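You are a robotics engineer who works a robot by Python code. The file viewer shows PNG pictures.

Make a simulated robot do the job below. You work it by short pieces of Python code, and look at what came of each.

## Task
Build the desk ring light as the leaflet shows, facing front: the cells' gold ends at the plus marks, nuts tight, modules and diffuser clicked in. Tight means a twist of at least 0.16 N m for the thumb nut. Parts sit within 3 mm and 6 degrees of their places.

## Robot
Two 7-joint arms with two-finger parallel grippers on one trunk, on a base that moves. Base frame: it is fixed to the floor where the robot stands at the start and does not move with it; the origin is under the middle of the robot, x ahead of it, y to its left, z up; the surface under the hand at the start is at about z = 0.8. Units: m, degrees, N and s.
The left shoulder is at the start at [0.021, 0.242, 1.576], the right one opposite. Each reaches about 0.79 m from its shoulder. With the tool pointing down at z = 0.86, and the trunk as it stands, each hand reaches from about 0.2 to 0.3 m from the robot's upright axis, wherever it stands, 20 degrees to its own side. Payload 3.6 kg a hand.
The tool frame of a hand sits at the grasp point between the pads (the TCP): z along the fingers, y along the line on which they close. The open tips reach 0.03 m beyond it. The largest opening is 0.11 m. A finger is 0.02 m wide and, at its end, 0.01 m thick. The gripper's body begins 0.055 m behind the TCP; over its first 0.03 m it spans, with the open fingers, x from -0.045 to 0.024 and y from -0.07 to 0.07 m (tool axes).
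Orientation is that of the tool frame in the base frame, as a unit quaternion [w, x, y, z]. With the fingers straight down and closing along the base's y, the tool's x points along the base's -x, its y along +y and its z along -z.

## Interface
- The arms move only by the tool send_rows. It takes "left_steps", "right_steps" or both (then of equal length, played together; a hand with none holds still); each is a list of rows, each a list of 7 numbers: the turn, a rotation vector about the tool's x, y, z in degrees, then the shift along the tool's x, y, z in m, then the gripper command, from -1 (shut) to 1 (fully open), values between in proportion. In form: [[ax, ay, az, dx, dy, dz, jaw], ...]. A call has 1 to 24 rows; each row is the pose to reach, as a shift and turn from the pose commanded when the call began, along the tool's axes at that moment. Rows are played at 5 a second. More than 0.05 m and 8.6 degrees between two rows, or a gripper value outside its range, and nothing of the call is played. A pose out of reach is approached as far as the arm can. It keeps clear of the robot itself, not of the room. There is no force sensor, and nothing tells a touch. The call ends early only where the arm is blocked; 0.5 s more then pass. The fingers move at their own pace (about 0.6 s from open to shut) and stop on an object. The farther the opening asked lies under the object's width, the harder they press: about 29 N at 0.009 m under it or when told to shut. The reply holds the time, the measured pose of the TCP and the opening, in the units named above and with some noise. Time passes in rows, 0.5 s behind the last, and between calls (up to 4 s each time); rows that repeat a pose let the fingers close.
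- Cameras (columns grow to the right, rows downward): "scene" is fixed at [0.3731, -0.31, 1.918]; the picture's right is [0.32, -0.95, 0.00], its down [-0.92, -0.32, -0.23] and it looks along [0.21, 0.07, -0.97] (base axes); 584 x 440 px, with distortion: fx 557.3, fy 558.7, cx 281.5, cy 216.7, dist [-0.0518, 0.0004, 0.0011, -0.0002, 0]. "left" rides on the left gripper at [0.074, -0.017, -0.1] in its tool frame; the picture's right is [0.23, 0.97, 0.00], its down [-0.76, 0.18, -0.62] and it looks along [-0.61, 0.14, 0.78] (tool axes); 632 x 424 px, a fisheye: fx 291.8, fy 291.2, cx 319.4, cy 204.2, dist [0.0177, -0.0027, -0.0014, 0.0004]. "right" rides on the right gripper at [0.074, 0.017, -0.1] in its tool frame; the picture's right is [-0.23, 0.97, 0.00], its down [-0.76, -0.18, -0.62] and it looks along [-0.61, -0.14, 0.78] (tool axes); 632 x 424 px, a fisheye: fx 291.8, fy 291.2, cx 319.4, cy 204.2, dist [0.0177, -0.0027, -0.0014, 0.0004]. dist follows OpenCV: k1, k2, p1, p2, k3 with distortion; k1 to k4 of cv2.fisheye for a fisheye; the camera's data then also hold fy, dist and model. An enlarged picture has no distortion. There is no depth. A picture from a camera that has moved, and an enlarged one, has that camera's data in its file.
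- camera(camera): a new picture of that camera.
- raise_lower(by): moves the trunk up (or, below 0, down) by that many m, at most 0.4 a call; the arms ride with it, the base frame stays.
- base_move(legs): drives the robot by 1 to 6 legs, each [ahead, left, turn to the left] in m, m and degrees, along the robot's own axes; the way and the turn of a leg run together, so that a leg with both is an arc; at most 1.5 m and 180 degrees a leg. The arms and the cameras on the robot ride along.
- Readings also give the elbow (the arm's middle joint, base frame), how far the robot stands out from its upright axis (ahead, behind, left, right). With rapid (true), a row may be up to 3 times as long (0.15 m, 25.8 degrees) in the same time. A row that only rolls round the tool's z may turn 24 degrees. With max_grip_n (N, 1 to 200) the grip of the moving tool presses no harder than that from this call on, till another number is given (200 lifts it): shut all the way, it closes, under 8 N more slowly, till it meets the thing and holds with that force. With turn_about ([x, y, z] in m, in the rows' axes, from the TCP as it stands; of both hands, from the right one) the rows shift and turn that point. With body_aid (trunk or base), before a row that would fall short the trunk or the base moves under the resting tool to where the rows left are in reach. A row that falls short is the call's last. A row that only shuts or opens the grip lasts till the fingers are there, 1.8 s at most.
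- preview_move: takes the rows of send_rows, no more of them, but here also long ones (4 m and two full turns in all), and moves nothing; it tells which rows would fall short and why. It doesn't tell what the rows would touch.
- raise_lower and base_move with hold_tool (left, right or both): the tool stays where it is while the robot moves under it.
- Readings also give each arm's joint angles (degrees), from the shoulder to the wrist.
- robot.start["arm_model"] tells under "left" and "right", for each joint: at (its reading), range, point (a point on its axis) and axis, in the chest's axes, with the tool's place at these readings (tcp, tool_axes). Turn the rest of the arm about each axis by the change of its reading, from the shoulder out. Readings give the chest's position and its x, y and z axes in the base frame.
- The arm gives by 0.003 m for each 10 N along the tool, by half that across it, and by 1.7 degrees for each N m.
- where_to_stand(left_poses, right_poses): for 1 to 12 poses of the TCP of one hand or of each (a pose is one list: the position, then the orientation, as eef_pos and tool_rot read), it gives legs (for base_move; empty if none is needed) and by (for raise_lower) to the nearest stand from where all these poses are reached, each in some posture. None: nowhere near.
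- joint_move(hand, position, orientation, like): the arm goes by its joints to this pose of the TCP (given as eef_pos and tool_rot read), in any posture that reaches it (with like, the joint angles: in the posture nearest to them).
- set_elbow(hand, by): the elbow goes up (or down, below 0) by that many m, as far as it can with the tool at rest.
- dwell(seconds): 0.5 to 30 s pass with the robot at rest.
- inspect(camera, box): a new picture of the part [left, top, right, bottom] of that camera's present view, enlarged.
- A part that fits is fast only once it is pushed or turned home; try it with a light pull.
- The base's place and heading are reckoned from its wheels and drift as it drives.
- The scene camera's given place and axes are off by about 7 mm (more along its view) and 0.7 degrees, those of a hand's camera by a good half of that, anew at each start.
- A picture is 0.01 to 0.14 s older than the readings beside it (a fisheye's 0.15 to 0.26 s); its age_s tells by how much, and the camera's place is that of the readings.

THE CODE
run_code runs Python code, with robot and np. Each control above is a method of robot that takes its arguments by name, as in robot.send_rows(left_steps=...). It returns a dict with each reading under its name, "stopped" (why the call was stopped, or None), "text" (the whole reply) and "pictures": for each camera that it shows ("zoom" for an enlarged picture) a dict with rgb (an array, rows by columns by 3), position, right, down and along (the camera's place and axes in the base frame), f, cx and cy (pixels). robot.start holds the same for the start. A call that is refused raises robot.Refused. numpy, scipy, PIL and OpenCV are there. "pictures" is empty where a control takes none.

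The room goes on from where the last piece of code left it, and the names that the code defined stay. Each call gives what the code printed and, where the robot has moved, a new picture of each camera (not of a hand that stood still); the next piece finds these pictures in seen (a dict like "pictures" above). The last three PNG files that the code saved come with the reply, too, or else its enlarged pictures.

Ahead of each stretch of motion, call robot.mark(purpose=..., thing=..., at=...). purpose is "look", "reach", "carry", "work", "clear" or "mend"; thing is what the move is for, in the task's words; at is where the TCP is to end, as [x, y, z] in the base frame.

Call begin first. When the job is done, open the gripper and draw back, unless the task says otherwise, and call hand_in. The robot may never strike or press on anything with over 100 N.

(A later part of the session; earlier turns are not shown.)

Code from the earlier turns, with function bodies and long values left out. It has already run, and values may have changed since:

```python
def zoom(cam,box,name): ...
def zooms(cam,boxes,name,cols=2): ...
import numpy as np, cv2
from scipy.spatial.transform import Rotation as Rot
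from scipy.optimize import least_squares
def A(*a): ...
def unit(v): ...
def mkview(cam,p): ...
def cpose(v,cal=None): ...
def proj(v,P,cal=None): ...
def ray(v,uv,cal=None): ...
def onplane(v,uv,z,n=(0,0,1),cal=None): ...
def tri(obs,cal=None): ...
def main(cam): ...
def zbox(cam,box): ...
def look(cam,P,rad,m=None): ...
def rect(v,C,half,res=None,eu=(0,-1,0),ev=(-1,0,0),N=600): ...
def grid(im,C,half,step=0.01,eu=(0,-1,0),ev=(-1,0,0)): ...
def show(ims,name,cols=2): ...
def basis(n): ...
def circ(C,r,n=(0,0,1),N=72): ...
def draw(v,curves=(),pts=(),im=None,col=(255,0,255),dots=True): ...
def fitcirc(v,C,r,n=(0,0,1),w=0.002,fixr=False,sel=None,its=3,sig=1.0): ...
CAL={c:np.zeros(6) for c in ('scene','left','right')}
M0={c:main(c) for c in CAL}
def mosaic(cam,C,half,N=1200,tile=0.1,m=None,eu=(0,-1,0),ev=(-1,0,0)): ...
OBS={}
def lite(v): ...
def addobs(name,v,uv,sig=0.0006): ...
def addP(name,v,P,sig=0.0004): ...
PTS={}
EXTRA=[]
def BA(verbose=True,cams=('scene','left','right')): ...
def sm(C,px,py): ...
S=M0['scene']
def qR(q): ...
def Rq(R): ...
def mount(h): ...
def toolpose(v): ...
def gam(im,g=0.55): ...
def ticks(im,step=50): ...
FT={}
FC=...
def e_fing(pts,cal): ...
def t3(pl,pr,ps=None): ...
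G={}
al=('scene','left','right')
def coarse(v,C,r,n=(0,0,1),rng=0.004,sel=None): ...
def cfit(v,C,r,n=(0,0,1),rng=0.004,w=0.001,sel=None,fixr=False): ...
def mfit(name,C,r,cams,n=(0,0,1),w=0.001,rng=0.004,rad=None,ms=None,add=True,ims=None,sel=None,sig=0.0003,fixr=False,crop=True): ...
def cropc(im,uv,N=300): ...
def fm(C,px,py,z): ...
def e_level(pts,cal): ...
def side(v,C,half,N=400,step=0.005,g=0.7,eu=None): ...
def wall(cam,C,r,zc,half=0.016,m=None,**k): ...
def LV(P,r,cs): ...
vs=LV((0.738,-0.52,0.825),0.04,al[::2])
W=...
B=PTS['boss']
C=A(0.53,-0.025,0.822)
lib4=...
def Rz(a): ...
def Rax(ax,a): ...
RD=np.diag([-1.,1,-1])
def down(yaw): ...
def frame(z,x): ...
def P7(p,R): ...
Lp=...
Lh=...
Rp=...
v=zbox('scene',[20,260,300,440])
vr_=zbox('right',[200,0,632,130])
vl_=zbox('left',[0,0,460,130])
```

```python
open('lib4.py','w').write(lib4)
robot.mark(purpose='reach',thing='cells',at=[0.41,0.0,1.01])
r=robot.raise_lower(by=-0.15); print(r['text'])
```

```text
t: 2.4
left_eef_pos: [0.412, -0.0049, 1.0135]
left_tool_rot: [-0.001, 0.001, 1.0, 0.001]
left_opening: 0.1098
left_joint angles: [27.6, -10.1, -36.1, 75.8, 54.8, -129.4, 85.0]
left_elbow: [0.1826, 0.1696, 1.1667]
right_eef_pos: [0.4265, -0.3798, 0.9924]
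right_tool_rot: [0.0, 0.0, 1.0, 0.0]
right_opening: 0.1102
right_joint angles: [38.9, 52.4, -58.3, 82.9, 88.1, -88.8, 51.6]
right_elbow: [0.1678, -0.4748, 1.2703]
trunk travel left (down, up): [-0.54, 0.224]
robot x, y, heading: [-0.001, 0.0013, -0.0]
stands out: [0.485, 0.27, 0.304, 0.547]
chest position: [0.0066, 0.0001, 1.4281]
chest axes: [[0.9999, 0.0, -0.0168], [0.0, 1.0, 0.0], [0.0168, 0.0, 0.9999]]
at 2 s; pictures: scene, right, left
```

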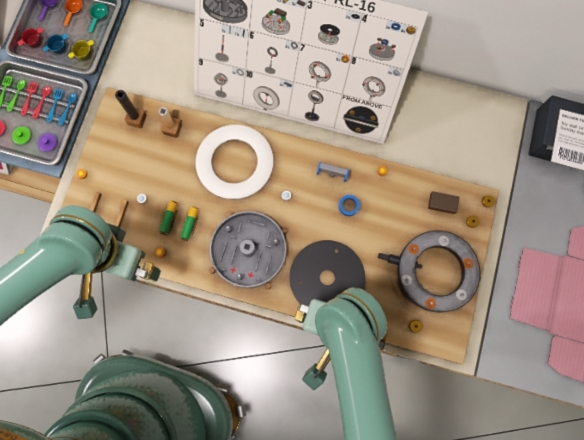

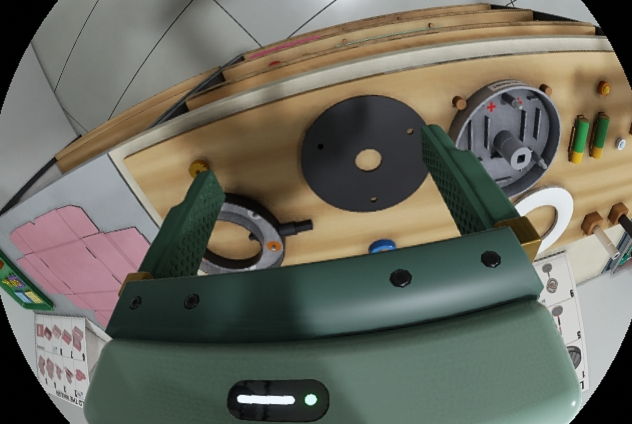

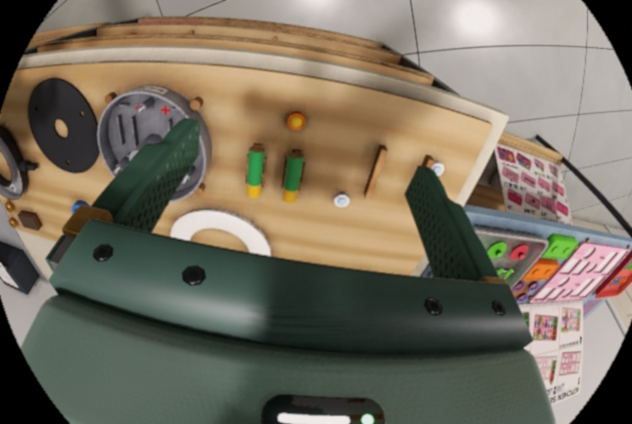

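```python
RAD={'boss':0.01395,'blue':0.021,'diffO':0.080,'o1':.0095,'o2':.0095,'o3':.0095,'w1':.0095,'w2':.0095,'w3':.0095,'nut1':.00336,'nut2':.00336,'nut3':.00336,'silv':.0085,'pa':.0105,'pb':.0105,'pc':.0105,'pd':.0105,'pe':.0105,'pf':.0105}
def track(cam,names,m=None,add=True,ims=None,rng=0.003,minl=0.6):
    m=m or main(cam); out={}
    for n in names:
        try:
            C=PTS[n]; r=RAD[n]; v=look(cam,C,r*1.1+0.007,m); f=cfit(v,C,r,rng=rng)
        except Exception as e: print(n,'fail',e); continue
        ok=f[2]>minl
        print('%-6s d'%n,((f[0]-C)*1000).round(2),'r %.2f inl %.2f'%(f[1]*1000,f[2]),'' if ok else 'REJ')
        if ims is not None: ims.append(cropc(draw(v,[circ(f[0],f[1],N=36)]),proj(v,circ(f[0],f[1]*1.3+0.002))))
        if ok:
            out[n]=(v,f)
            if add: addP(n,v,f[0],0.0003)
    return out
M1={c:main(c) for c in CAL}
for h in ('left','right'): print(h,toolpose(M1[h])[0],r[h+'_eef_pos'])
PTS['w3']=G['w3'][0]+A(.001,.0005,0); PTS['w2']=G['w2'][0]+A(.001,0,0)
v=look('left',PTS['w3'],0.017,M0['left']); addP('w3',v,cfit(v,PTS['w3'],.0095)[0],0.0003)
ims=[]
track('scene',['w3','w2'],M1['scene'],ims=ims)
track('left',['o1','w1','w3','nut2','blue'],M1['left'],ims=ims)
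track('right',['o1','w1','boss','pa','pf','silv'],M1['right'],ims=ims)
show(ims,'c1',5)
```

```text
left [ 0.4119 -0.005   1.0125] [0.412, -0.0049, 1.0135]
right [ 0.4254 -0.3789  0.9909] [0.4265, -0.3798, 0.9924]
numpy/_core/fromnumeric.py:3860: RuntimeWarning: Mean of empty slice.
  return _methods._mean(a, axis=axis, dtype=dtype,
numpy/_core/_methods.py:144: RuntimeWarning: invalid value encountered in scalar divide
  ret = ret.dtype.type(ret / rcount)
w3     d [-0.83  0.37  0.  ] r 9.36 inl 0.29 REJ
w2     d [-0.08  0.35  0.  ] r 9.48 inl 0.98 
o1     d [-0.29 -0.6   0.  ] r 9.44 inl 0.93 
w1     d [-0.28 -0.8   0.  ] r 9.49 inl 1.00 
w3     d [-0.31 -1.38  0.  ] r 9.50 inl 0.66 
nut2   d [-2.28  3.1   0.  ] r 3.32 inl 0.99 
blue   d [-1.23  1.07  0.  ] r 21.07 inl 0.46 REJ
o1     d [-1.91 -1.66  0.  ] r 9.43 inl 1.00 
w1     d [-2.32 -1.72  0.  ] r 9.44 inl 1.00 
boss   d [-1.99 -1.1   0.  ] r 13.90 inl 0.66 
pa     d [-2.07  0.29  0.  ] r 10.41 inl 1.00 
pf     d [-1.83  0.29  0.  ] r 10.32 inl 0.63 
silv   d [-3.47 -2.34  0.  ] r 8.46 inl 0.72
at 2 s; pictures: c1.png
```

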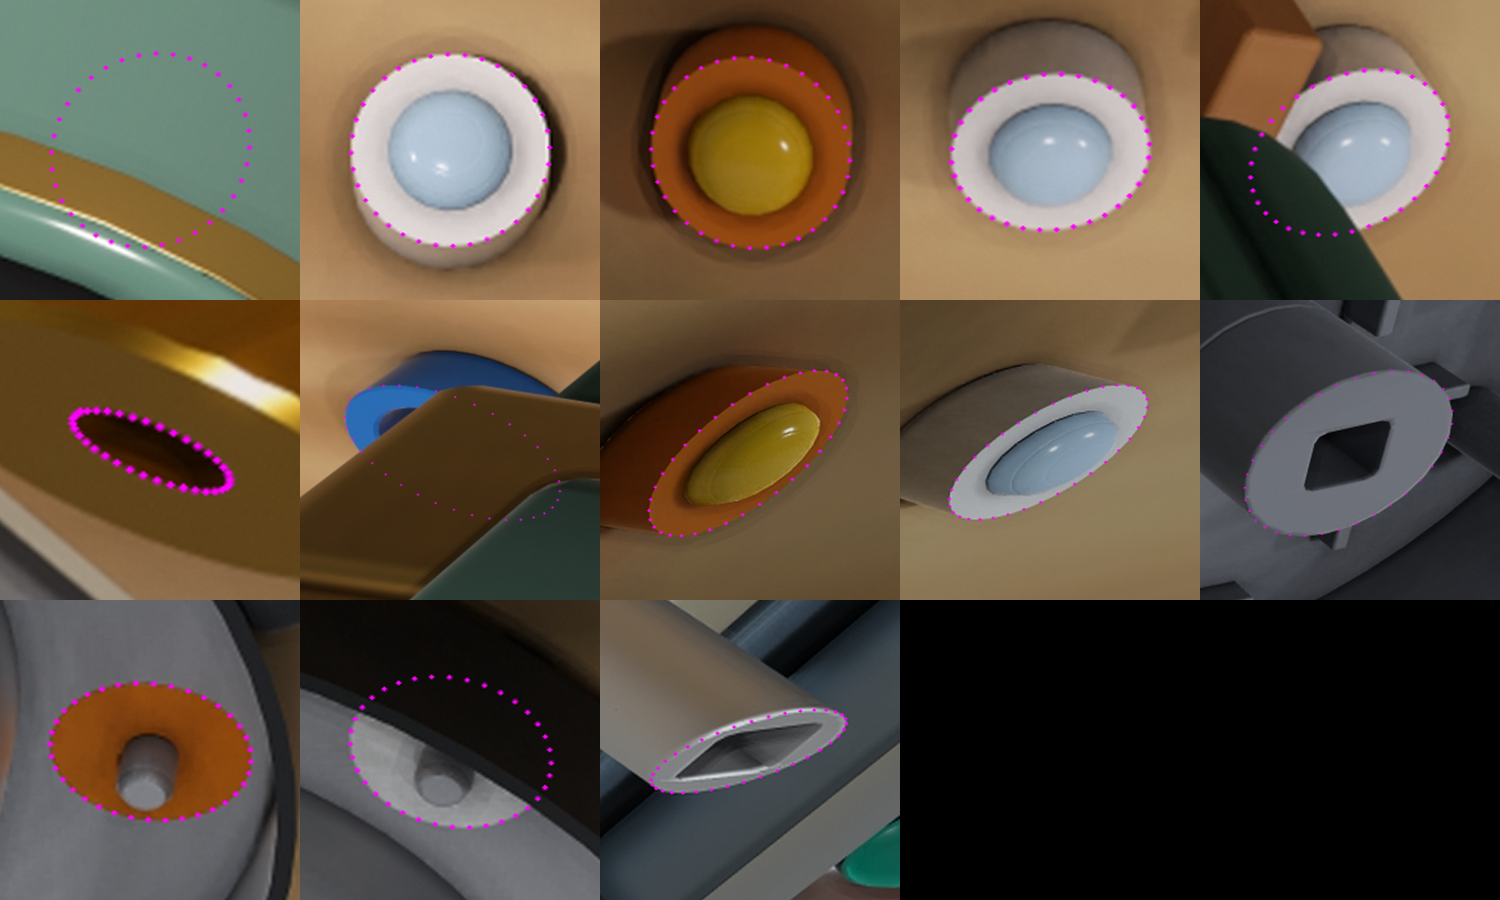

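```python
import warnings; warnings.filterwarnings('ignore')
def e_w2(pts,cal): return A([(pts['w2'][2]-pts['o1'][2])/0.0002,(pts['w3'][2]-pts['o1'][2])/0.0002])
EXTRA.append(e_w2)
BA()
show([np.zeros((8,8,3),np.uint8)],'x')
```

```text
scene [-0.37 -0.52  0.66] [ 1.6 -3.9  5.1] sd [0.18 0.11 0.06] [2.3 3.4 1.6]
left [-0.02  0.32  0.11] [ 4.3  0.6 11. ] sd [0.05 0.06 0.05] [0.2 0.5 1.7]
right [-0.2  -0.3  -0.06] [ 2.6 -0.7  2.3] sd [0.05 0.06 0.04] [0.2 0.5 1.8]
plusL     [ 0.4781 -0.162   0.8114] sd [1.1 0.6 2.1] s0.2 r0.4 l0.3
plusR     [ 0.4796 -0.1982  0.8113] sd [1.1 0.6 2.1] s0.1 r0.4 l0.5
fing      [0.0094 0.0542 0.0298] sd [0.2 0.6 0.7] 
boss      [ 0.525  -0.178   0.8526] sd [1.  0.3 1.7] s0.2 l0.1 r0.4 r0.2
blue      [ 0.6758 -0.3423  0.8193] sd [1.3 0.4 1.9] s0.1 r0.0
diffO     [ 0.6912 -0.0894  0.8161] sd [1.2 0.4 1.9] s0.1 l0.0
o1        [ 0.465  -0.0109  0.8156] sd [1.  0.3 1.7] s0.1 l0.2 r0.6 l0.3 r0.3
o2        [0.567  0.2053 0.8154] sd [1.1 0.6 1.7] s0.2 l0.1
o3        [ 0.7675 -0.3866  0.8154] sd [1.3 0.5 1.7] s0.4 r0.2
w1        [0.5569 0.065  0.8154] sd [1.  0.4 1.7] s0.2 l0.3 r0.4 l0.2 r0.5
w2        [ 0.6556 -0.2147  0.8156] sd [1.1 0.4 1.7] s0.0 s0.0
w3        [0.4834 0.1659 0.8156] sd [1.  0.5 1.7] l0.8 l4.8 l0.2
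nut1      [ 0.4861 -0.5355  0.8193] sd [1.  0.5 1.7] s0.2 l0.3 r0.1
nut2      [ 0.7222 -0.5902  0.8191] sd [1.2 0.6 1.7] s0.0 l0.3 r0.1 l0.3
nut3      [ 0.7733 -0.6098  0.8191] sd [1.3 0.7 1.7] s0.1 l0.2 r0.2
silv      [0.721  0.0622 0.8988] sd [1.1 0.5 1.6] s0.1 l0.2 r0.3
pa        [ 0.6319 -0.4916  0.8085] sd [1.2 0.5 1.7] s0.1 r0.1 r0.1
pb        [ 0.6671 -0.5455  0.8086] sd [1.2 0.6 1.7] s0.0 r0.0
pc        [ 0.638  -0.6031  0.8086] sd [1.2 0.6 1.7] s0.0 r0.0
pd        [ 0.5737 -0.6067  0.8086] sd [1.1 0.6 1.7] s0.1 r0.0
pe        [ 0.5386 -0.5528  0.8086] sd [1.1 0.5 1.7] s0.1 r0.0
pf        [ 0.5676 -0.4952  0.8086] sd [1.1 0.4 1.7] s0.1 r0.1 r0.0
rms mm 0.67
at 2 s; pictures: x.png
```

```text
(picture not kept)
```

```python
for i in range(2):
    r=robot.dwell(seconds=0.5)
    for h in ('left','right'):
        m=main(h); p,Rt=toolpose(m); v=look(h,PTS['o1'],0.018,m); f=cfit(v,PTS['o1'],.0095)
        print(h,p,Rot.from_matrix(Rt@RD).as_rotvec(degrees=True).round(3),r[h+'_eef_pos'],'px',(proj(v,f[0])-[v['cx'],v['cy']])/v['f']*1000,r[h+'_joint angles'])
    print(r['chest position'],r['robot x, y, heading'])
for h in ('left','right'):
    p,Rt=toolpose(M1[h]); v,uv,s=[o for o in OBS['o1'] if o[0]['cam']==h][-1]; print(h,p,Rot.from_matrix(Rt@RD).as_rotvec(degrees=True).round(3),(uv-[v['cx'],v['cy']])/v['f']*1000)
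show([np.zeros((8,8,3),np.uint8)],'x')
```

```text
left [ 0.4119 -0.0051  1.0121] [ 0.035 -0.07   0.038] [0.4121, -0.0049, 1.013] px [ -82.286  -286.2633] [27.6, -10.1, -36.1, 75.8, 54.7, -129.3, 85.0]
right [ 0.4254 -0.3788  0.9904] [ 0.055 -0.033  0.083] [0.426, -0.3783, 0.9908] px [1589.5884 -632.6877] [38.9, 52.4, -58.3, 82.9, 88.1, -88.8, 51.6]
[0.0068, -0.0, 1.428] [-0.001, 0.0013, -0.0]
left [ 0.412 -0.005  1.012] [ 0.038 -0.064  0.039] [0.412, -0.0052, 1.0117] px [ -82.6554 -285.9255] [27.6, -10.1, -36.1, 75.8, 54.7, -129.3, 85.0]
right [ 0.4255 -0.3788  0.9903] [ 0.062 -0.033  0.082] [0.4261, -0.3783, 0.9908] px [1588.4641 -632.3342] [38.9, 52.4, -58.3, 82.9, 88.1, -88.7, 51.6]
[0.0069, -0.0001, 1.428] [-0.001, 0.0013, -0.0]
left [ 0.4119 -0.005   1.0125] [ 0.01  -0.096  0.055] [ -80.9603 -289.8859]
right [ 0.4254 -0.3789  0.9909] [ 0.038 -0.066  0.091] [1588.6349 -637.5529]
at 3 s; pictures: scene, x.png
```

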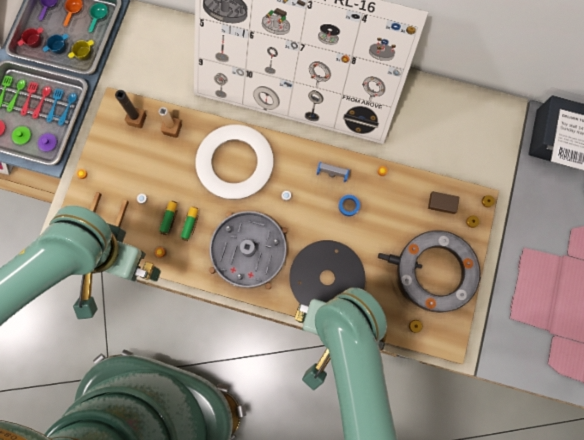

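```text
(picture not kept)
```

```python
def dropobs(m):
    for n in OBS: OBS[n]=[o for o in OBS[n] if not (o[0]['cam']==m['cam'] and np.allclose(o[0]['pos'],m['pos'],atol=1e-6))]
dropobs(M1['left']); dropobs(M1['right']); OBS['w3']=OBS['w3'][:0]
M1={c:main(c) for c in CAL}
v=look('left',PTS['w3'],0.017,M0['left']); f=cfit(v,PTS['w3'],.0095); print(f); addP('w3',v,f[0],0.0003)
track('left',['o1','w1','w3','nut2','nut3'],M1['left'],rng=0.002)
track('right',['o1','w1','boss','pa','pf','silv'],M1['right'])
BA()
show([np.zeros((8,8,3),np.uint8)],'x')
```

```text
(array([0.4873, 0.162 , 0.8156]), np.float64(0.0095), np.float64(0.0), nan)
o1     d [ 1.19 -0.53  0.  ] r 9.50 inl 0.93 
w1     d [ 1.15 -0.47  0.  ] r 9.53 inl 0.99 
w3     d [ 0.77 -0.35  0.  ] r 9.52 inl 0.67 
nut2   d [1.05 0.43 0.  ] r 3.37 inl 1.00 
nut3   d [1.01 0.57 0.  ] r 3.36 inl 0.99 
o1     d [0.82 0.26 0.  ] r 9.51 inl 1.00 
w1     d [0.79 0.2  0.  ] r 9.52 inl 1.00 
boss   d [ 0.95 -0.31  0.  ] r 14.24 inl 0.65 
pa     d [ 1.38 -0.73  0.  ] r 10.55 inl 1.00 
pf     d [ 1.25 -0.76  0.  ] r 10.44 inl 0.62 
silv   d [1.68 0.76 0.  ] r 8.58 inl 0.70 
scene [-0.04 -0.37  0.65] [-1.2  1.9  3.1] sd [0.17 0.11 0.06] [2.3 3.2 1.4]
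left [-0.26  0.24  0.06] [4.5 0.4 8.3] sd [0.05 0.06 0.04] [0.2 0.5 1.4]
right [-0.5  -0.32 -0.06] [ 2.8 -1.1 -0.4] sd [0.05 0.06 0.04] [0.2 0.5 1.5]
plusL     [ 0.4781 -0.1623  0.8144] sd [1.  0.6 1.8] s0.1 r0.4 l0.3
plusR     [ 0.4796 -0.1984  0.8144] sd [1.  0.6 1.8] s0.3 r0.3 l0.5
fing      [0.0096 0.0552 0.0298] sd [0.1 0.5 0.7] 
boss      [ 0.5249 -0.1784  0.8557] sd [0.8 0.3 1.5] s0.1 l0.1 r0.3 r0.1
blue      [ 0.6755 -0.3424  0.8232] sd [1.1 0.4 1.7] s0.1 r0.0
diffO     [ 0.691  -0.0899  0.82  ] sd [1.1 0.4 1.6] s0.2 l0.0
o1        [ 0.4652 -0.0116  0.8186] sd [0.8 0.3 1.5] s0.2 l0.5 r0.4 l0.3 r0.3
o2        [0.567  0.2046 0.8186] sd [1.  0.6 1.5] s0.4 l0.1
o3        [ 0.7681 -0.3866  0.8186] sd [1.1 0.5 1.5] s0.1 r0.0
w1        [0.557  0.0642 0.8185] sd [0.9 0.4 1.5] s0.2 l0.5 r0.2 l0.4 r0.4
w2        [ 0.6557 -0.2149  0.8186] sd [1.  0.4 1.5] s0.0 s0.0
w3        [0.485  0.1629 0.8186] sd [1.1 1.4 1.5] l2.3 l2.4
nut1      [ 0.4857 -0.5347  0.8235] sd [0.9 0.4 1.5] s0.1 l0.1 r0.0
nut2      [ 0.7219 -0.59    0.8235] sd [1.1 0.6 1.5] s0.1 l0.4 r0.1 l0.4
nut3      [ 0.7732 -0.6097  0.8235] sd [1.2 0.7 1.5] s0.2 l0.4 r0.1 l0.3
silv      [0.7204 0.0616 0.9028] sd [1.  0.5 1.4] s0.2 l0.2 r0.2
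pa        [ 0.6314 -0.4914  0.8132] sd [1.  0.4 1.5] s0.1 r0.1 r0.1
pb        [ 0.6666 -0.5451  0.8132] sd [1.1 0.5 1.5] s0.1 r0.0
pc        [ 0.6376 -0.6026  0.8132] sd [1.1 0.6 1.5] s0.1 r0.0
pd        [ 0.5733 -0.6059  0.8132] sd [1.  0.6 1.5] s0.0 r0.0
pe        [ 0.5381 -0.5521  0.8132] sd [0.9 0.5 1.5] s0.1 r0.0
pf        [ 0.5672 -0.4948  0.8132] sd [0.9 0.4 1.5] s0.1 r0.2 r0.1
rms mm 0.48
at 3 s; pictures: x.png
```

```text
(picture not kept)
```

```python
OBS['w3']=OBS['w3'][1:]
lib5=r'''
EP={0:np.zeros(3)}; CUR=[0]
_mk=mkview
def mkview(cam,p):
    v=_mk(cam,p); v['ep']=0 if cam=='scene' else CUR[0]; return v
def cpose(v,cal=None):
    c=(cal or CAL)[v['cam']]; o=v['pos']+v['R']@c[3:]; R=v['R']@Rot.from_rotvec(c[:3]).as_matrix()
    e=EP[v.get('ep',0)]
    if e.any():
        Q=Rot.from_rotvec([0,0,e[2]]).as_matrix(); o=Q@(o-PIV)+PIV+A(e[0],e[1],0); R=Q@R
    return o,R
PIV=A(0.55,-0.2,0)
def BA(verbose=True,stsig=(0.0004,0.0005),names_show=None):
    cams=('scene','left','right')
    names=[n for n in OBS if len(OBS[n])>=2 or n in PTS]
    for n in names:
        if n not in PTS: PTS[n]=tri([(v,uv) for v,uv,s in OBS[n]])[0]
    eps=[e for e in EP if e!=CUR[0]]; rows=[]; st={}
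    for i,n in enumerate(names):
        for v,uv,s in OBS[n]:
            w=dict(v); w['R']=np.eye(3); w['ep']=CUR[0]; o,d=ray(w,uv,{c:np.zeros(6) for c in cams})
            key=(v['cam'],)+tuple(v['pos'].round(5)); k=st.setdefault(key,len(st)); ep=v.get('ep',0)
            rows.append((i,cams.index(v['cam']),v['pos'],v['R'],d,s,k,eps.index(ep) if ep in eps else len(eps)))
    I,K,O,RR,D,Sg,ST,E_=[np.array([r[j] for r in rows]) for j in range(8)]
    ns=len(st); ne=len(eps); a=18; b=a+3*ne; c0=b+6*ns
    x0=np.concatenate([CAL[c] for c in cams]+[EP[e] for e in eps]+[np.zeros(6*ns)]+[PTS[n] for n in names])
    pri=np.concatenate([[np.radians(.5)]*3+[.005,.005,.008] if c=='scene' else [np.radians(.3)]*3+[.003,.003,.005] for c in cams]+[[.03,.03,.03]]*ne+[([stsig[0]]*3+[stsig[1]]*3) if k[0]!='scene' else [1e-6]*6 for k in st])
    def core(x):
        c=x[:18].reshape(-1,6); e=np.vstack([x[a:b].reshape(-1,3),np.zeros((1,3))]); s=x[b:c0].reshape(-1,6); P=x[c0:].reshape(-1,3)
        Q=P[I]-PIV; Q[:,:2]-=e[E_,:2]; th=e[E_,2]; Q=np.stack([np.cos(th)*Q[:,0]+np.sin(th)*Q[:,1],-np.sin(th)*Q[:,0]+np.cos(th)*Q[:,1],Q[:,2]],1)+PIV
        Q=Q-O-s[ST,3:]; Q=Q-np.cross(s[ST,:3],Q)
        Q=np.einsum('nij,ni->nj',RR,Q)-c[K,3:]
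        Q=np.einsum('nij,ni->nj',Rot.from_rotvec(c[:,:3]).as_matrix()[K],Q); L=np.linalg.norm(Q,axis=1)
        return (Q/L[:,None]-D),L,P,c,e,s
    def f(x):
        E,L,P,c,e,s=core(x); sg=np.hypot(Sg,0.00005/L); r=[(E/sg[:,None]).ravel(),x[:c0]/pri]
        pts=dict(zip(names,P)); cal=dict(zip(cams,c))
        for ex in EXTRA: r.append(np.atleast_1d(ex(pts,cal)))
        return np.concatenate(r)
    o=least_squares(f,x0,loss='soft_l1',f_scale=2.0,x_scale=1e-3,max_nfev=25)
    E,L,P,c,e,s=core(o.x)
    for k,cm in enumerate(cams): CAL[cm]=c[k].copy()
    for k,ep in enumerate(eps): EP[ep]=e[k].copy(); print('epoch',ep,(e[k,:2]*1000).round(1),np.degrees(e[k,2]).round(3))
    for n,p in zip(names,P): PTS[n]=p.copy()
    sd=np.sqrt(np.diag(np.linalg.pinv(o.jac.T@o.jac)))
    for k,cm in enumerate(cams): print(cm,np.degrees(c[k,:3]).round(2),(c[k,3:]*1000).round(1),'sd',np.degrees(sd[6*k:6*k+3]).round(2),(sd[6*k+3:6*k+6]*1000).round(1))
    er=np.linalg.norm(E,axis=1)*L*1000
    if verbose:
        for k,j in st.items():
            if k[0]!='scene': print(' st',k[0],A(k[1:]).round(3),np.degrees(s[j,:3]).round(2),(s[j,3:]*1000).round(1))
        for i,n in enumerate(names):
            if names_show is None or n in names_show: print('%-7s'%n,P[i],'sd',(sd[c0+3*i:c0+3*i+3]*1000).round(1),' '.join('%s%.1f'%(cams[K[j]][0],er[j]) for j in np.where(I==i)[0]))
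    print('rms mm',np.sqrt(np.mean(er**2)).round(2),'max',er.max().round(2),names[I[er.argmax()]])
'''
exec(lib5); open('lib5.py','w').write(lib5)
def e_fing(pts,cal):
    g=pts['fing']; r=list((g-A(.01,.0555,.03))/0.0007)
    for h,s,sx,uv in FC:
        v=dict(FT[h,s]); v['ep']=CUR[0]; pt,Rt=toolpose(v); r+=list((proj(v,pt+Rt@(g*A(sx,s,1)),cal)-uv)/4.0)
    return np.array(r)
EXTRA[0]=e_fing
BA()
lib6=r'''
AM=robot.start['arm_model']
def fk(h,q,ch=None):
    m=AM[h]; R=np.eye(3); t=np.zeros(3); pts=[]; axs=[]
    for i in range(7):
        p=A(m['point'][i]); ax=unit(m['axis'][i]); pts.append(R@p+t); axs.append(R@ax)
        Q=Rot.from_rotvec(ax*np.radians(q[i]-m['at'][i])).as_matrix(); t=t+R@(p-Q@p); R=R@Q
    p=R@A(m['tcp'])+t; Rt=R@A(m['tool_axes']).T; pts=np.array(pts); axs=np.array(axs)
    if ch is not None: cp,cR=ch; p=cR@p+cp; Rt=cR@Rt; pts=pts@cR.T+cp; axs=axs@cR.T
    return p,Rt,pts,axs
def chest(r): return A(r['chest position']),A(r['chest axes']).T
def ik(h,p,R,ch,q0,its=60,mg=3):
    q=A(q0).copy(); rg=A(AM[h]['range']); lo=rg[:,0]+mg; hi=rg[:,1]-mg
    for it in range(its):
        pp,RR,pts,axs=fk(h,q,ch); e=np.concatenate([A(p)-pp,0.25*Rot.from_matrix(R@RR.T).as_rotvec()])
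        if np.linalg.norm(e)<2e-4: break
        J=np.vstack([np.cross(axs,pp-pts).T,0.25*axs.T])
        for k in range(3):
            dq=np.degrees(J.T@np.linalg.solve(J@J.T+1e-4*np.eye(6),e)); bad=((q>=hi)&(dq>0))|((q<=lo)&(dq<0))
            if not bad.any(): break
            J[:,bad]=0
        dq*=min(1,15/max(abs(dq).max(),1e-9)); q=np.clip(q+dq,lo,hi)
    return q,np.linalg.norm(e),pts
'''
exec(lib6); open('lib6.py','w').write(lib6)
for h in ('left','right'):
    p,Rt,pts,axs=fk(h,r[h+'_joint angles'],chest(r)); print(p,toolpose(M1[h])[0],pts[3],r[h+'_elbow'],np.linalg.norm(pts[3]-pts[1]),np.linalg.norm(pts[5]-pts[3]))
show([np.zeros((8,8,3),np.uint8)],'x')
```

```text
scene [-0.19 -0.5   0.51] [ 0.2 -0.2  4.4] sd [0.18 0.12 0.08] [2.4 3.4 1.8]
left [-0.1   0.36 -0.03] [4.3 1.1 6.9] sd [0.1  0.08 0.06] [0.3 0.5 1.6]
right [-0.46 -0.11 -0.16] [ 2.3 -1.1 -0.6] sd [0.09 0.09 0.06] [0.3 0.5 1.7]
 st right [ 0.352 -0.361  1.241] [-0.01 -0.    0.02] [-0.  -0.4  0.1]
 st left [ 0.337 -0.021  1.263] [0.01 0.   0.  ] [ 0.5 -0.2 -0.8]
 st right [ 0.351 -0.362  1.09 ] [ 0.   -0.   -0.02] [0.3 0.1 0.3]
 st left [ 0.338 -0.022  1.112] [-0.01  0.   -0.  ] [-0.8  0.5  0.2]
plusL   [ 0.4769 -0.1621  0.8157] sd [1.2 0.7 2.1] s0.1 r0.3 l0.3
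plusR   [ 0.4785 -0.1982  0.8156] sd [1.2 0.7 2.1] s0.3 r0.3 l0.3
fing    [0.0097 0.0556 0.0299] sd [0.1 0.6 0.7] 
boss    [ 0.5238 -0.178   0.8569] sd [1.1 0.4 1.9] s0.1 l0.0 r0.1 r0.1
blue    [ 0.6743 -0.3411  0.8244] sd [1.5 0.6 2.1] s0.1 r0.0
diffO   [ 0.689  -0.0892  0.8212] sd [1.5 0.6 2.1] s0.2 l0.0
o1      [ 0.4636 -0.0114  0.82  ] sd [1.1 0.5 1.9] s0.0 l0.1 r0.1 l0.0 r0.1
o2      [0.5647 0.2042 0.82  ] sd [1.3 1.  2. ] s0.1 l0.0
o3      [ 0.7665 -0.3849  0.82  ] sd [1.7 0.8 1.9] s0.0 r0.0
w1      [0.5549 0.0645 0.82  ] sd [1.2 0.7 2. ] s0.1 l0.1 r0.1 l0.1 r0.1
w2      [ 0.6541 -0.214   0.82  ] sd [1.4 0.6 1.9] s0.0 s0.0
w3      [0.481  0.1652 0.82  ] sd [1.2 0.9 1.9] l0.0
nut1    [ 0.4856 -0.5337  0.8247] sd [1.2 0.8 2. ] s0.1 l0.0 r0.0
nut2    [ 0.7211 -0.5878  0.8247] sd [1.6 1.1 2. ] s0.0 l0.1 r0.0 l0.1
nut3    [ 0.7722 -0.6072  0.8247] sd [1.8 1.2 2. ] s0.0 l0.1 r0.0 l0.0
silv    [0.7177 0.0617 0.9044] sd [1.5 0.7 1.9] s0.1 l0.0 r0.0
pa      [ 0.6308 -0.4898  0.8143] sd [1.4 0.8 2. ] s0.0 r0.0 r0.0
pb      [ 0.666  -0.5433  0.8143] sd [1.5 0.9 2. ] s0.0 r0.0
pc      [ 0.6372 -0.6007  0.8143] sd [1.5 1.1 2. ] s0.1 r0.0
pd      [ 0.5731 -0.6043  0.8143] sd [1.3 1.  2. ] s0.0 r0.0
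pe      [ 0.5379 -0.5508  0.8143] sd [1.3 0.9 2. ] s0.0 r0.0
pf      [ 0.5667 -0.4935  0.8143] sd [1.3 0.8 2. ] s0.0 r0.0 r0.0
rms mm 0.1 max 0.33 plusR
[ 0.4113 -0.005   1.0133] [ 0.412 -0.005  1.012] [0.1838 0.1703 1.1666] [0.1826, 0.1696, 1.1667] 0.3133843406439362 0.28947782895868984
[ 0.4258 -0.3782  0.9918] [ 0.4255 -0.3788  0.9903] [ 0.1675 -0.4736  1.2717] [0.1678, -0.4748, 1.2703] 0.3133664159917794 0.2895129711560054
at 3 s; pictures: x.png
```

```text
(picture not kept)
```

```python
robot.mark(purpose='reach',thing='cells',at=[0.412,-0.005,1.012])
r=robot.raise_lower(by=-0.28,hold_tool='both'); print(r['text'])
```

```text
t: 4.3
left_eef_pos: [0.412, -0.0053, 1.0119]
left_tool_rot: [-0.001, 0.001, 1.0, 0.001]
left_opening: 0.1098
left_joint angles: [27.6, -10.5, -35.4, 77.2, 55.8, -131.9, 86.3]
left_elbow: [0.1835, 0.167, 1.1572]
left hand out of reach, approached as far as the arm can: row 1
right_eef_pos: [0.4262, -0.3783, 0.991]
right_tool_rot: [0.0, 0.0, 1.0, 0.0]
right_opening: 0.1102
right_joint angles: [39.1, 53.1, -57.8, 84.3, 88.9, -90.0, 52.6]
right_elbow: [0.1649, -0.4789, 1.2693]
trunk travel left (down, up): [-0.533, 0.23]
robot x, y, heading: [-0.001, 0.0013, -0.0]
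stands out: [0.485, 0.27, 0.304, 0.55]
chest position: [0.0058, 0.0, 1.4198]
chest axes: [[0.9998, 0.0, -0.0188], [0.0, 1.0, 0.0002], [0.0188, -0.0002, 0.9998]]
at 4 s; pictures: scene
```

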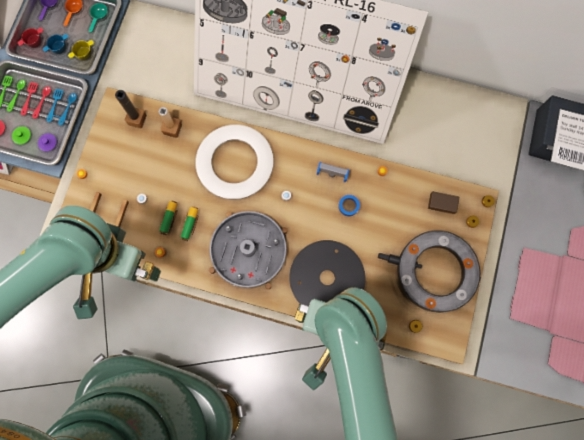

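```python
robot.mark(purpose='reach',thing='cells',at=[0.412,-0.005,1.012])
r=robot.base_move(legs=[[0.11,-0.22,0]],hold_tool='left'); print(r['text'])
```

```text
t: 9.8
left_eef_pos: [0.4085, -0.0015, 1.0124]
left_tool_rot: [-0.001, 0.002, 1.0, 0.0]
left_opening: 0.1098
left_joint angles: [-1.7, 12.3, -13.7, 119.9, 74.8, -150.8, 82.0]
left_elbow: [0.147, 0.0856, 1.1119]
right_eef_pos: [0.5308, -0.5951, 0.9913]
right_tool_rot: [-0.001, 0.002, 1.0, 0.0]
right_opening: 0.1102
right_joint angles: [39.1, 53.1, -57.8, 84.3, 88.9, -90.0, 52.6]
right_elbow: [0.271, -0.6927, 1.2661]
trunk travel left (down, up): [-0.533, 0.23]
robot x, y, heading: [0.1055, -0.2136, -0.2]
stands out: [0.485, 0.306, 0.362, 0.549]
chest position: [0.115, -0.2156, 1.4204]
chest axes: [[0.9998, -0.0033, -0.0188], [0.0033, 1.0, -0.0004], [0.0188, 0.0003, 0.9998]]
at 10 s; pictures: scene, right, left
```

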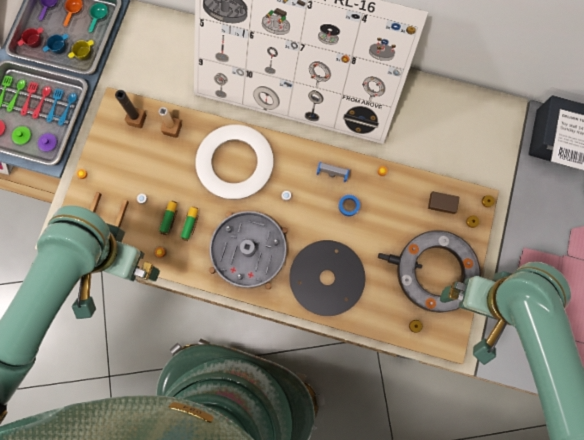

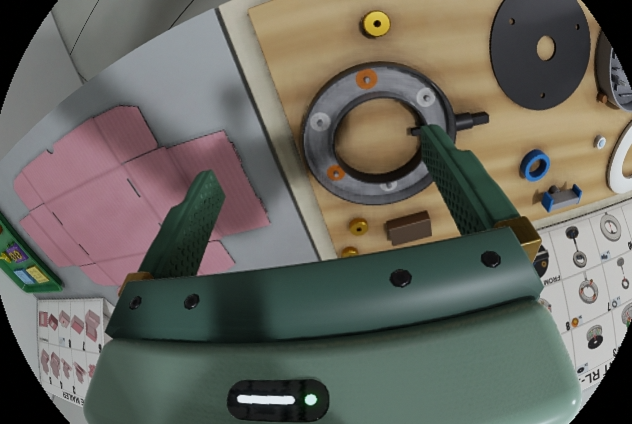

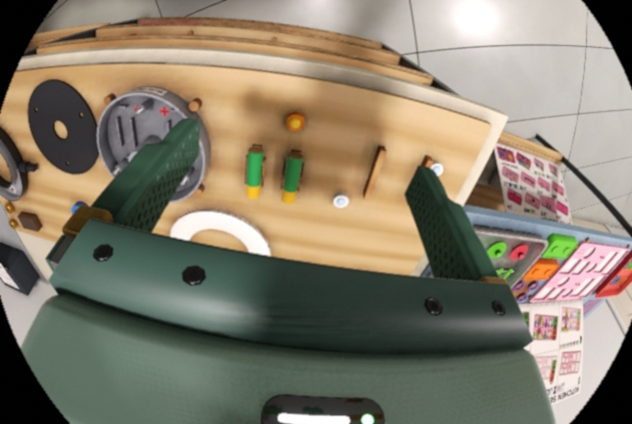

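```python
CUR[0]=1; EP[1]=np.zeros(3); EP[0]=A(1e-6,0,0)
lib7=r'''
from scipy.spatial.transform import Slerp
LAST={'r':r}; CMD={}; JAW={'left':1.0,'right':1.0}
def jw(w): return float(np.clip(w/0.055-1,-1,1))
def now(h): return toolpose(main(h))
def sync(h=None):
    for k in ([h] if h else ('left','right')): CMD[k]=now(k)
def rv(R): return Rot.from_matrix(R).as_rotvec(degrees=True)
def plan(h,wps,v=0.035,w=7.5,blend=0.04,n=None,ease=True,start=None):
    """wps: list of (p,R,jaw[,speed factor]); None keeps the last. Gives the poses of the rows."""
    p0,R0=start or CMD[h]; P=[A(p0)]; Rs=[R0]; J=[JAW[h]]; F=[]
    for wp in wps:
        P.append(P[-1] if wp[0] is None else A(wp[0])); Rs.append(Rs[-1] if wp[1] is None else wp[1]); J.append(J[-1] if wp[2] is None else wp[2]); F.append(wp[3] if len(wp)>3 else 1)
    T=np.array([max(np.linalg.norm(P[i+1]-P[i])/v,np.linalg.norm(rv(Rs[i].T@Rs[i+1]))/w,1e-3)/F[i] for i in range(len(F))]); t=np.r_[0,np.cumsum(T)]
    # half widths of the corner blends, in rows
    hw=[0]+[min(T[i-1]*0.5,T[i]*0.5,blend/max(np.linalg.norm(P[i]-P[i-1])/T[i-1],np.linalg.norm(P[i+1]-P[i])/T[i],1e-6)) for i in range(1,len(T))]+[0]
    def prog(i,s):  # progress of leg i, smoothed at its ends
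        ramp=lambda x,hh: max(x,0) if hh<1e-9 or abs(x)>=hh else (x+hh)**2/(4*hh)
        return (ramp(s-t[i],hw[i])-ramp(s-t[i+1],hw[i+1]))/T[i]
    N=n or max(1,int(np.ceil(t[-1]+(1.5 if ease and t[-1]>2 else 0)-1e-6))); u=np.arange(1,N+1)/N
    if ease and N>3:
        e=min(1.5/N,0.3); g=lambda x: np.where(x<e,x*x/(2*e),np.where(x>1-e,1-e-(1-x)**2/(2*e),x-e/2))/(1-e); u=g(u)
    out=[]
    for s in u*t[-1]:
        p=P[0].copy(); R=Rs[0].copy(); j=J[0]
        for i in range(len(T)):
            a=prog(i,s); p=p+a*(P[i+1]-P[i]); R=R@Rot.from_rotvec(a*rv(Rs[i].T@Rs[i+1]),degrees=True).as_matrix(); j+=a*(J[i+1]-J[i])
        out.append((p,R,float(np.clip(j,-1,1))))
    out[-1]=(P[-1],Rs[-1],J[-1])
    return out
def torows(h,poses):
    p0,R0=CMD[h]; return [[float(x) for x in np.r_[rv(R0.T@R),R0.T@(p-p0),j]] for p,R,j in poses]
def hold(poses,k,jaw=None): return list(poses)+[(poses[-1][0],poses[-1][1],poses[-1][2] if jaw is None else jaw)]*k
def send(left=None,right=None,quiet=False,**kw):
    D={h:list(p) for h,p in (('left',left),('right',right)) if p}; N=max(len(p) for p in D.values())
    for h in D: D[h]=hold(D[h],N-len(D[h]))
    nch=int(np.ceil(N/24)); cuts=np.linspace(0,N,nch+1).round().astype(int)
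    for a,b in zip(cuts[:-1],cuts[1:]):
        r=robot.send_rows(**{h+'_steps':torows(h,D[h][a:b]) for h in D},**kw); LAST['r']=r
        for h in D: CMD[h]=D[h][b-1][:2]; JAW[h]=D[h][b-1][2]
        notes=[l for l in r['text'].split('\n') if not l.startswith(('t:','left_','right_','trunk travel','robot x','stands out','chest '))]
        if r['stopped'] or notes: print('!!',r['stopped'],notes); 
        if r['stopped'] or any('reach' in l or 'block' in l or 'short' in l for l in notes): 
            print(r['text']); raise RuntimeError('stopped')
    if not quiet:
        for h in D: stat(h)
    return r
def stat(h):
    r=LAST['r']; p,R=now(h); print(h,'t',r['t'],'at',p,'err',((p-CMD[h][0])*1000).round(1),rv(R@CMD[h][1].T).round(2),'open',r[h+'_opening'],'q',r[h+'_joint angles'],'elb',r[h+'_elbow'])
def prev(left=None,right=None,**kw):
    D={h:list(p) for h,p in (('left',left),('right',right)) if p}; N=max(len(p) for p in D.values())
    for h in D: D[h]=hold(D[h],N-len(D[h]))
    idx=np.linspace(0,N-1,min(N,24)).round().astype(int)
    r=robot.preview_move(**{h+'_steps':torows(h,[D[h][i] for i in idx]) for h in D},**kw); print(N,'rows:',r['text']); return r
def nopic(): show([np.zeros((8,8,3),np.uint8)],'x')
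'''
exec(lib7); open('lib7.py','w').write(lib7)
sync(); print(CMD)
pl=plan('left',[((0.515,0.0,0.95),down(2.9),jw(0.045))],v=0.025)
pr=plan('right',[((0.63,-0.53,0.97),down(7),jw(0.08))],v=0.025)
prev(pl,pr)
```

```text
{'left': (array([ 0.4089, -0.0022,  1.0121]), array([[-1.    ,  0.0026, -0.0011],
       [ 0.0026,  1.    , -0.0013],
       [ 0.0011, -0.0013, -1.    ]])), 'right': (array([ 0.5314, -0.5962,  0.9905]), array([[-1.    ,  0.0012,  0.0011],
       [ 0.0012,  1.    , -0.0004],
       [-0.0011, -0.0004, -1.    ]]))}
7 rows: every row is in reach
at 10 s; pictures: scene
```

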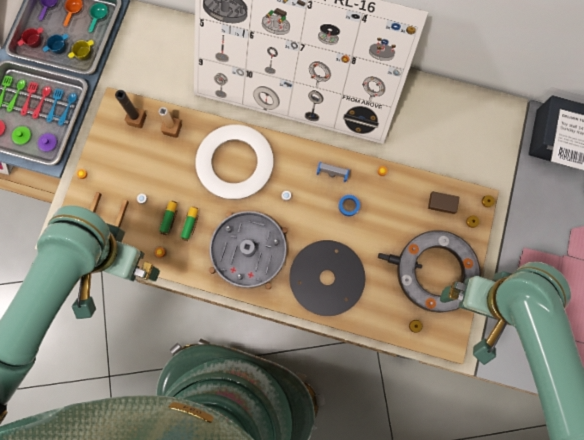

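```python
robot.mark(purpose='reach',thing='cell',at=[0.515,0.0,0.95])
send(pl,pr)
r=robot.raise_lower(by=-0.27,hold_tool='both'); LAST['r']=r; print(r['text'])
```

```text
!! None ["left joints allow a turn about the tool's z of: [250.0, -90.0]", "right joints allow a turn about the tool's z of: [130.0, -200.0]"]
left t 11.9 at [0.5145 0.0007 0.9501] err [-0.5  0.7  0.1] [ 0.   -0.31 -0.15] open 0.0447 q [15.4, 12.8, -19.2, 88.3, 57.8, -120.4, 62.5] elb [0.2373, 0.0857, 1.1306]
right t 11.9 at [ 0.6295 -0.5271  0.9684] err [-0.5  2.9 -1.6] [-0.03  0.21 -0.13] open 0.0795 q [51.0, 28.8, -59.1, 51.6, 84.1, -90.2, 36.9] elb [0.3591, -0.5875, 1.2475]
t: 13.9
left_eef_pos: [0.5151, -0.0, 0.9517]
left_tool_rot: [0.003, -0.023, 1.0, -0.001]
left_opening: 0.0447
left_joint angles: [16.9, 7.0, -10.7, 103.5, 76.8, -155.4, 82.6]
left_elbow: [0.2473, 0.0613, 1.0416]
left hand out of reach, approached as far as the arm can: row 1
right_eef_pos: [0.629, -0.5304, 0.9692]
right_tool_rot: [-0.002, -0.06, 0.998, 0.001]
right_opening: 0.0795
right_joint angles: [55.8, 38.0, -58.6, 70.9, 94.4, -105.0, 51.7]
right_elbow: [0.3579, -0.63, 1.1896]
trunk travel left (down, up): [-0.449, 0.314]
robot x, y, heading: [0.1055, -0.2135, -0.2]
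stands out: [0.583, 0.306, 0.33, 0.49]
chest position: [0.1243, -0.2163, 1.3356]
chest axes: [[0.9989, -0.0034, -0.0477], [0.0034, 1.0, 0.0001], [0.0477, -0.0003, 0.9989]]
at 14 s; pictures: scene, right, left
```

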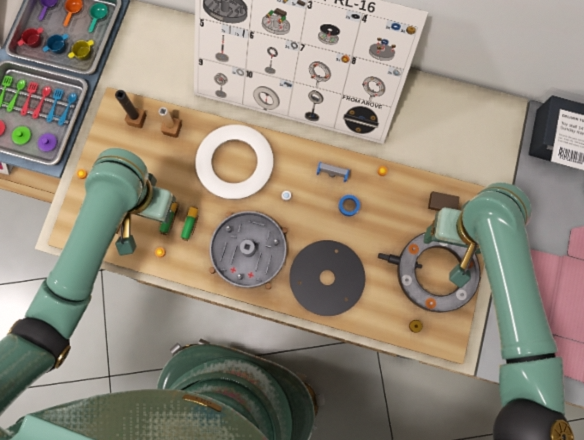

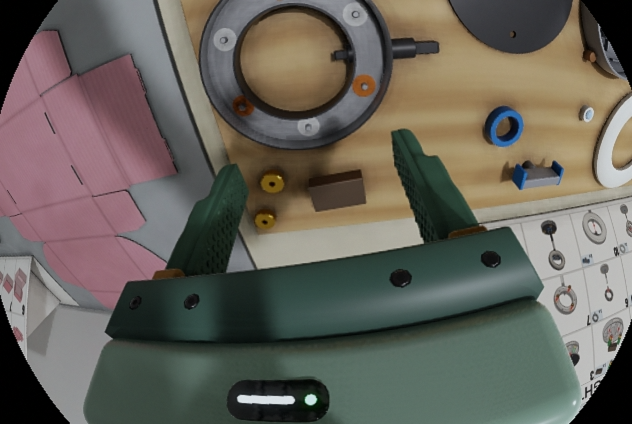

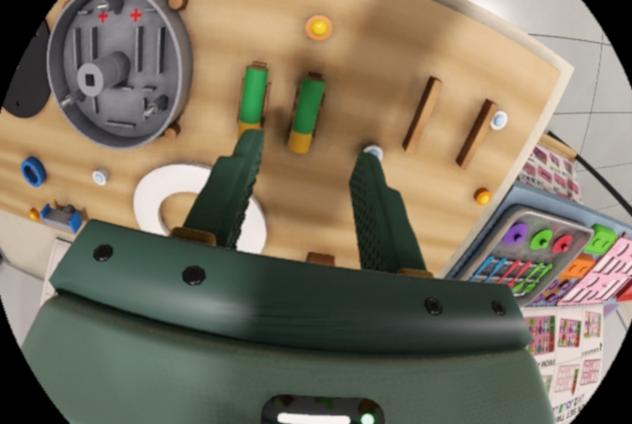

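```python
r=robot.set_elbow(hand='left',by=0.2); print(r['text'])
r=robot.raise_lower(by=-0.26,hold_tool='both'); LAST['r']=r; print(r['text'])
```

```text
t: 16.1
left_eef_pos: [0.5138, 0.0001, 0.95]
left_tool_rot: [-0.002, -0.024, 1.0, 0.0]
left_opening: 0.0447
left_joint angles: [69.5, 45.6, -95.8, 103.4, 93.4, -86.4, 90.0]
left_elbow: [0.3627, 0.2295, 1.2343]
right_eef_pos: [0.6291, -0.53, 0.9689]
right_tool_rot: [-0.002, -0.06, 0.998, 0.001]
right_opening: 0.0795
right_joint angles: [55.9, 38.1, -58.6, 71.1, 94.6, -105.2, 51.9]
right_elbow: [0.3579, -0.63, 1.1896]
trunk travel left (down, up): [-0.449, 0.314]
robot x, y, heading: [0.1055, -0.2135, -0.2]
stands out: [0.583, 0.306, 0.511, 0.49]
chest position: [0.1241, -0.2148, 1.3345]
chest axes: [[0.9988, -0.0033, -0.0483], [0.0033, 1.0, 0.0001], [0.0483, -0.0002, 0.9988]]
t: 20.6
left_eef_pos: [0.517, -0.0008, 0.9503]
left_tool_rot: [-0.002, -0.024, 1.0, 0.0]
left_opening: 0.0447
left_joint angles: [116.5, 56.6, -88.3, 130.9, 140.7, -115.8, 116.2]
left_elbow: [0.4146, 0.2681, 1.1109]
right_eef_pos: [0.6302, -0.5298, 0.9687]
right_tool_rot: [-0.001, -0.06, 0.998, 0.0]
right_opening: 0.0795
right_joint angles: [99.1, 55.7, -66.2, 101.5, 144.7, -140.5, 92.4]
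right_elbow: [0.4151, -0.6998, 1.0679]
trunk travel left (down, up): [-0.189, 0.574]
robot x, y, heading: [0.1055, -0.2135, -0.2]
stands out: [0.578, 0.306, 0.549, 0.559]
chest position: [0.2018, -0.216, 1.0777]
chest axes: [[0.9652, -0.0032, -0.2616], [0.0034, 1.0, 0.0], [0.2616, -0.0009, 0.9652]]
at 21 s; pictures: scene
```

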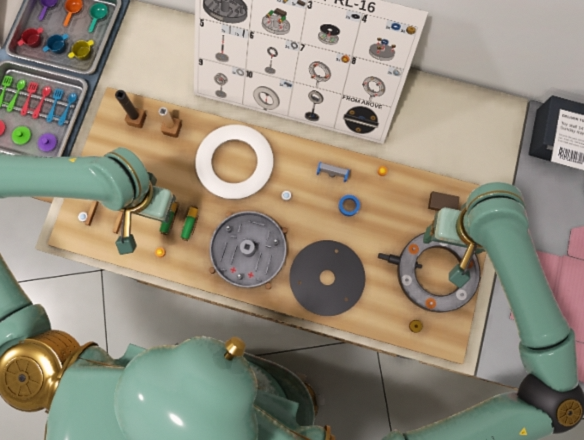

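```python
lib7=lib7.replace("'stands out','chest '))]","'stands out','chest ','left joints allow','right joints allow'))]")
_k=(dict(CMD),dict(JAW)); exec(lib7); CMD.update(_k[0]); JAW.update(_k[1]); open('lib7.py','w').write(lib7)
r=robot.dwell(seconds=0.5); LAST['r']=r
M2={c:main(c) for c in CAL}; ims=[]
track('left',['o1','o2','w3','w2','boss','blue','o3'],M2['left'],rng=0.007,ims=ims)
track('right',['nut2','nut3','pa','pb','pd','pf','blue','w2'],M2['right'],rng=0.006,ims=ims)
show(ims,'c1',5)
```

```text
o1     d [-2.52  0.27  0.  ] r 9.56 inl 1.00 
o2     d [-1.2   2.28  0.  ] r 9.59 inl 0.97 
w3     d [-2.13  1.92  0.  ] r 9.58 inl 0.82 
w2     d [-1.5  -1.54  0.  ] r 9.56 inl 1.00 
boss   d [-2.32 -1.26  0.  ] r 14.24 inl 0.84 
blue   d [-1.78 -2.2   0.  ] r 21.16 inl 0.93 
o3     d [-1.43 -2.45  0.  ] r 9.52 inl 0.87 
nut2   d [-4.16  0.98  0.  ] r 3.40 inl 1.00 
nut3   d [-4.05  0.8   0.  ] r 3.40 inl 1.00 
pa     d [-4.22  1.33  0.  ] r 10.49 inl 0.97 
pb     d [-4.26  1.15  0.  ] r 10.42 inl 0.79 
pd     d [-4.6   1.18  0.  ] r 10.42 inl 0.97 
pf     d [-4.38  1.54  0.  ] r 10.37 inl 1.00 
blue   d [-3.88  1.48  0.  ] r 20.99 inl 0.97 
w2     d [-3.71  1.24  0.  ] r 9.46 inl 1.00
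at 21 s; pictures: scene, c1.png
```

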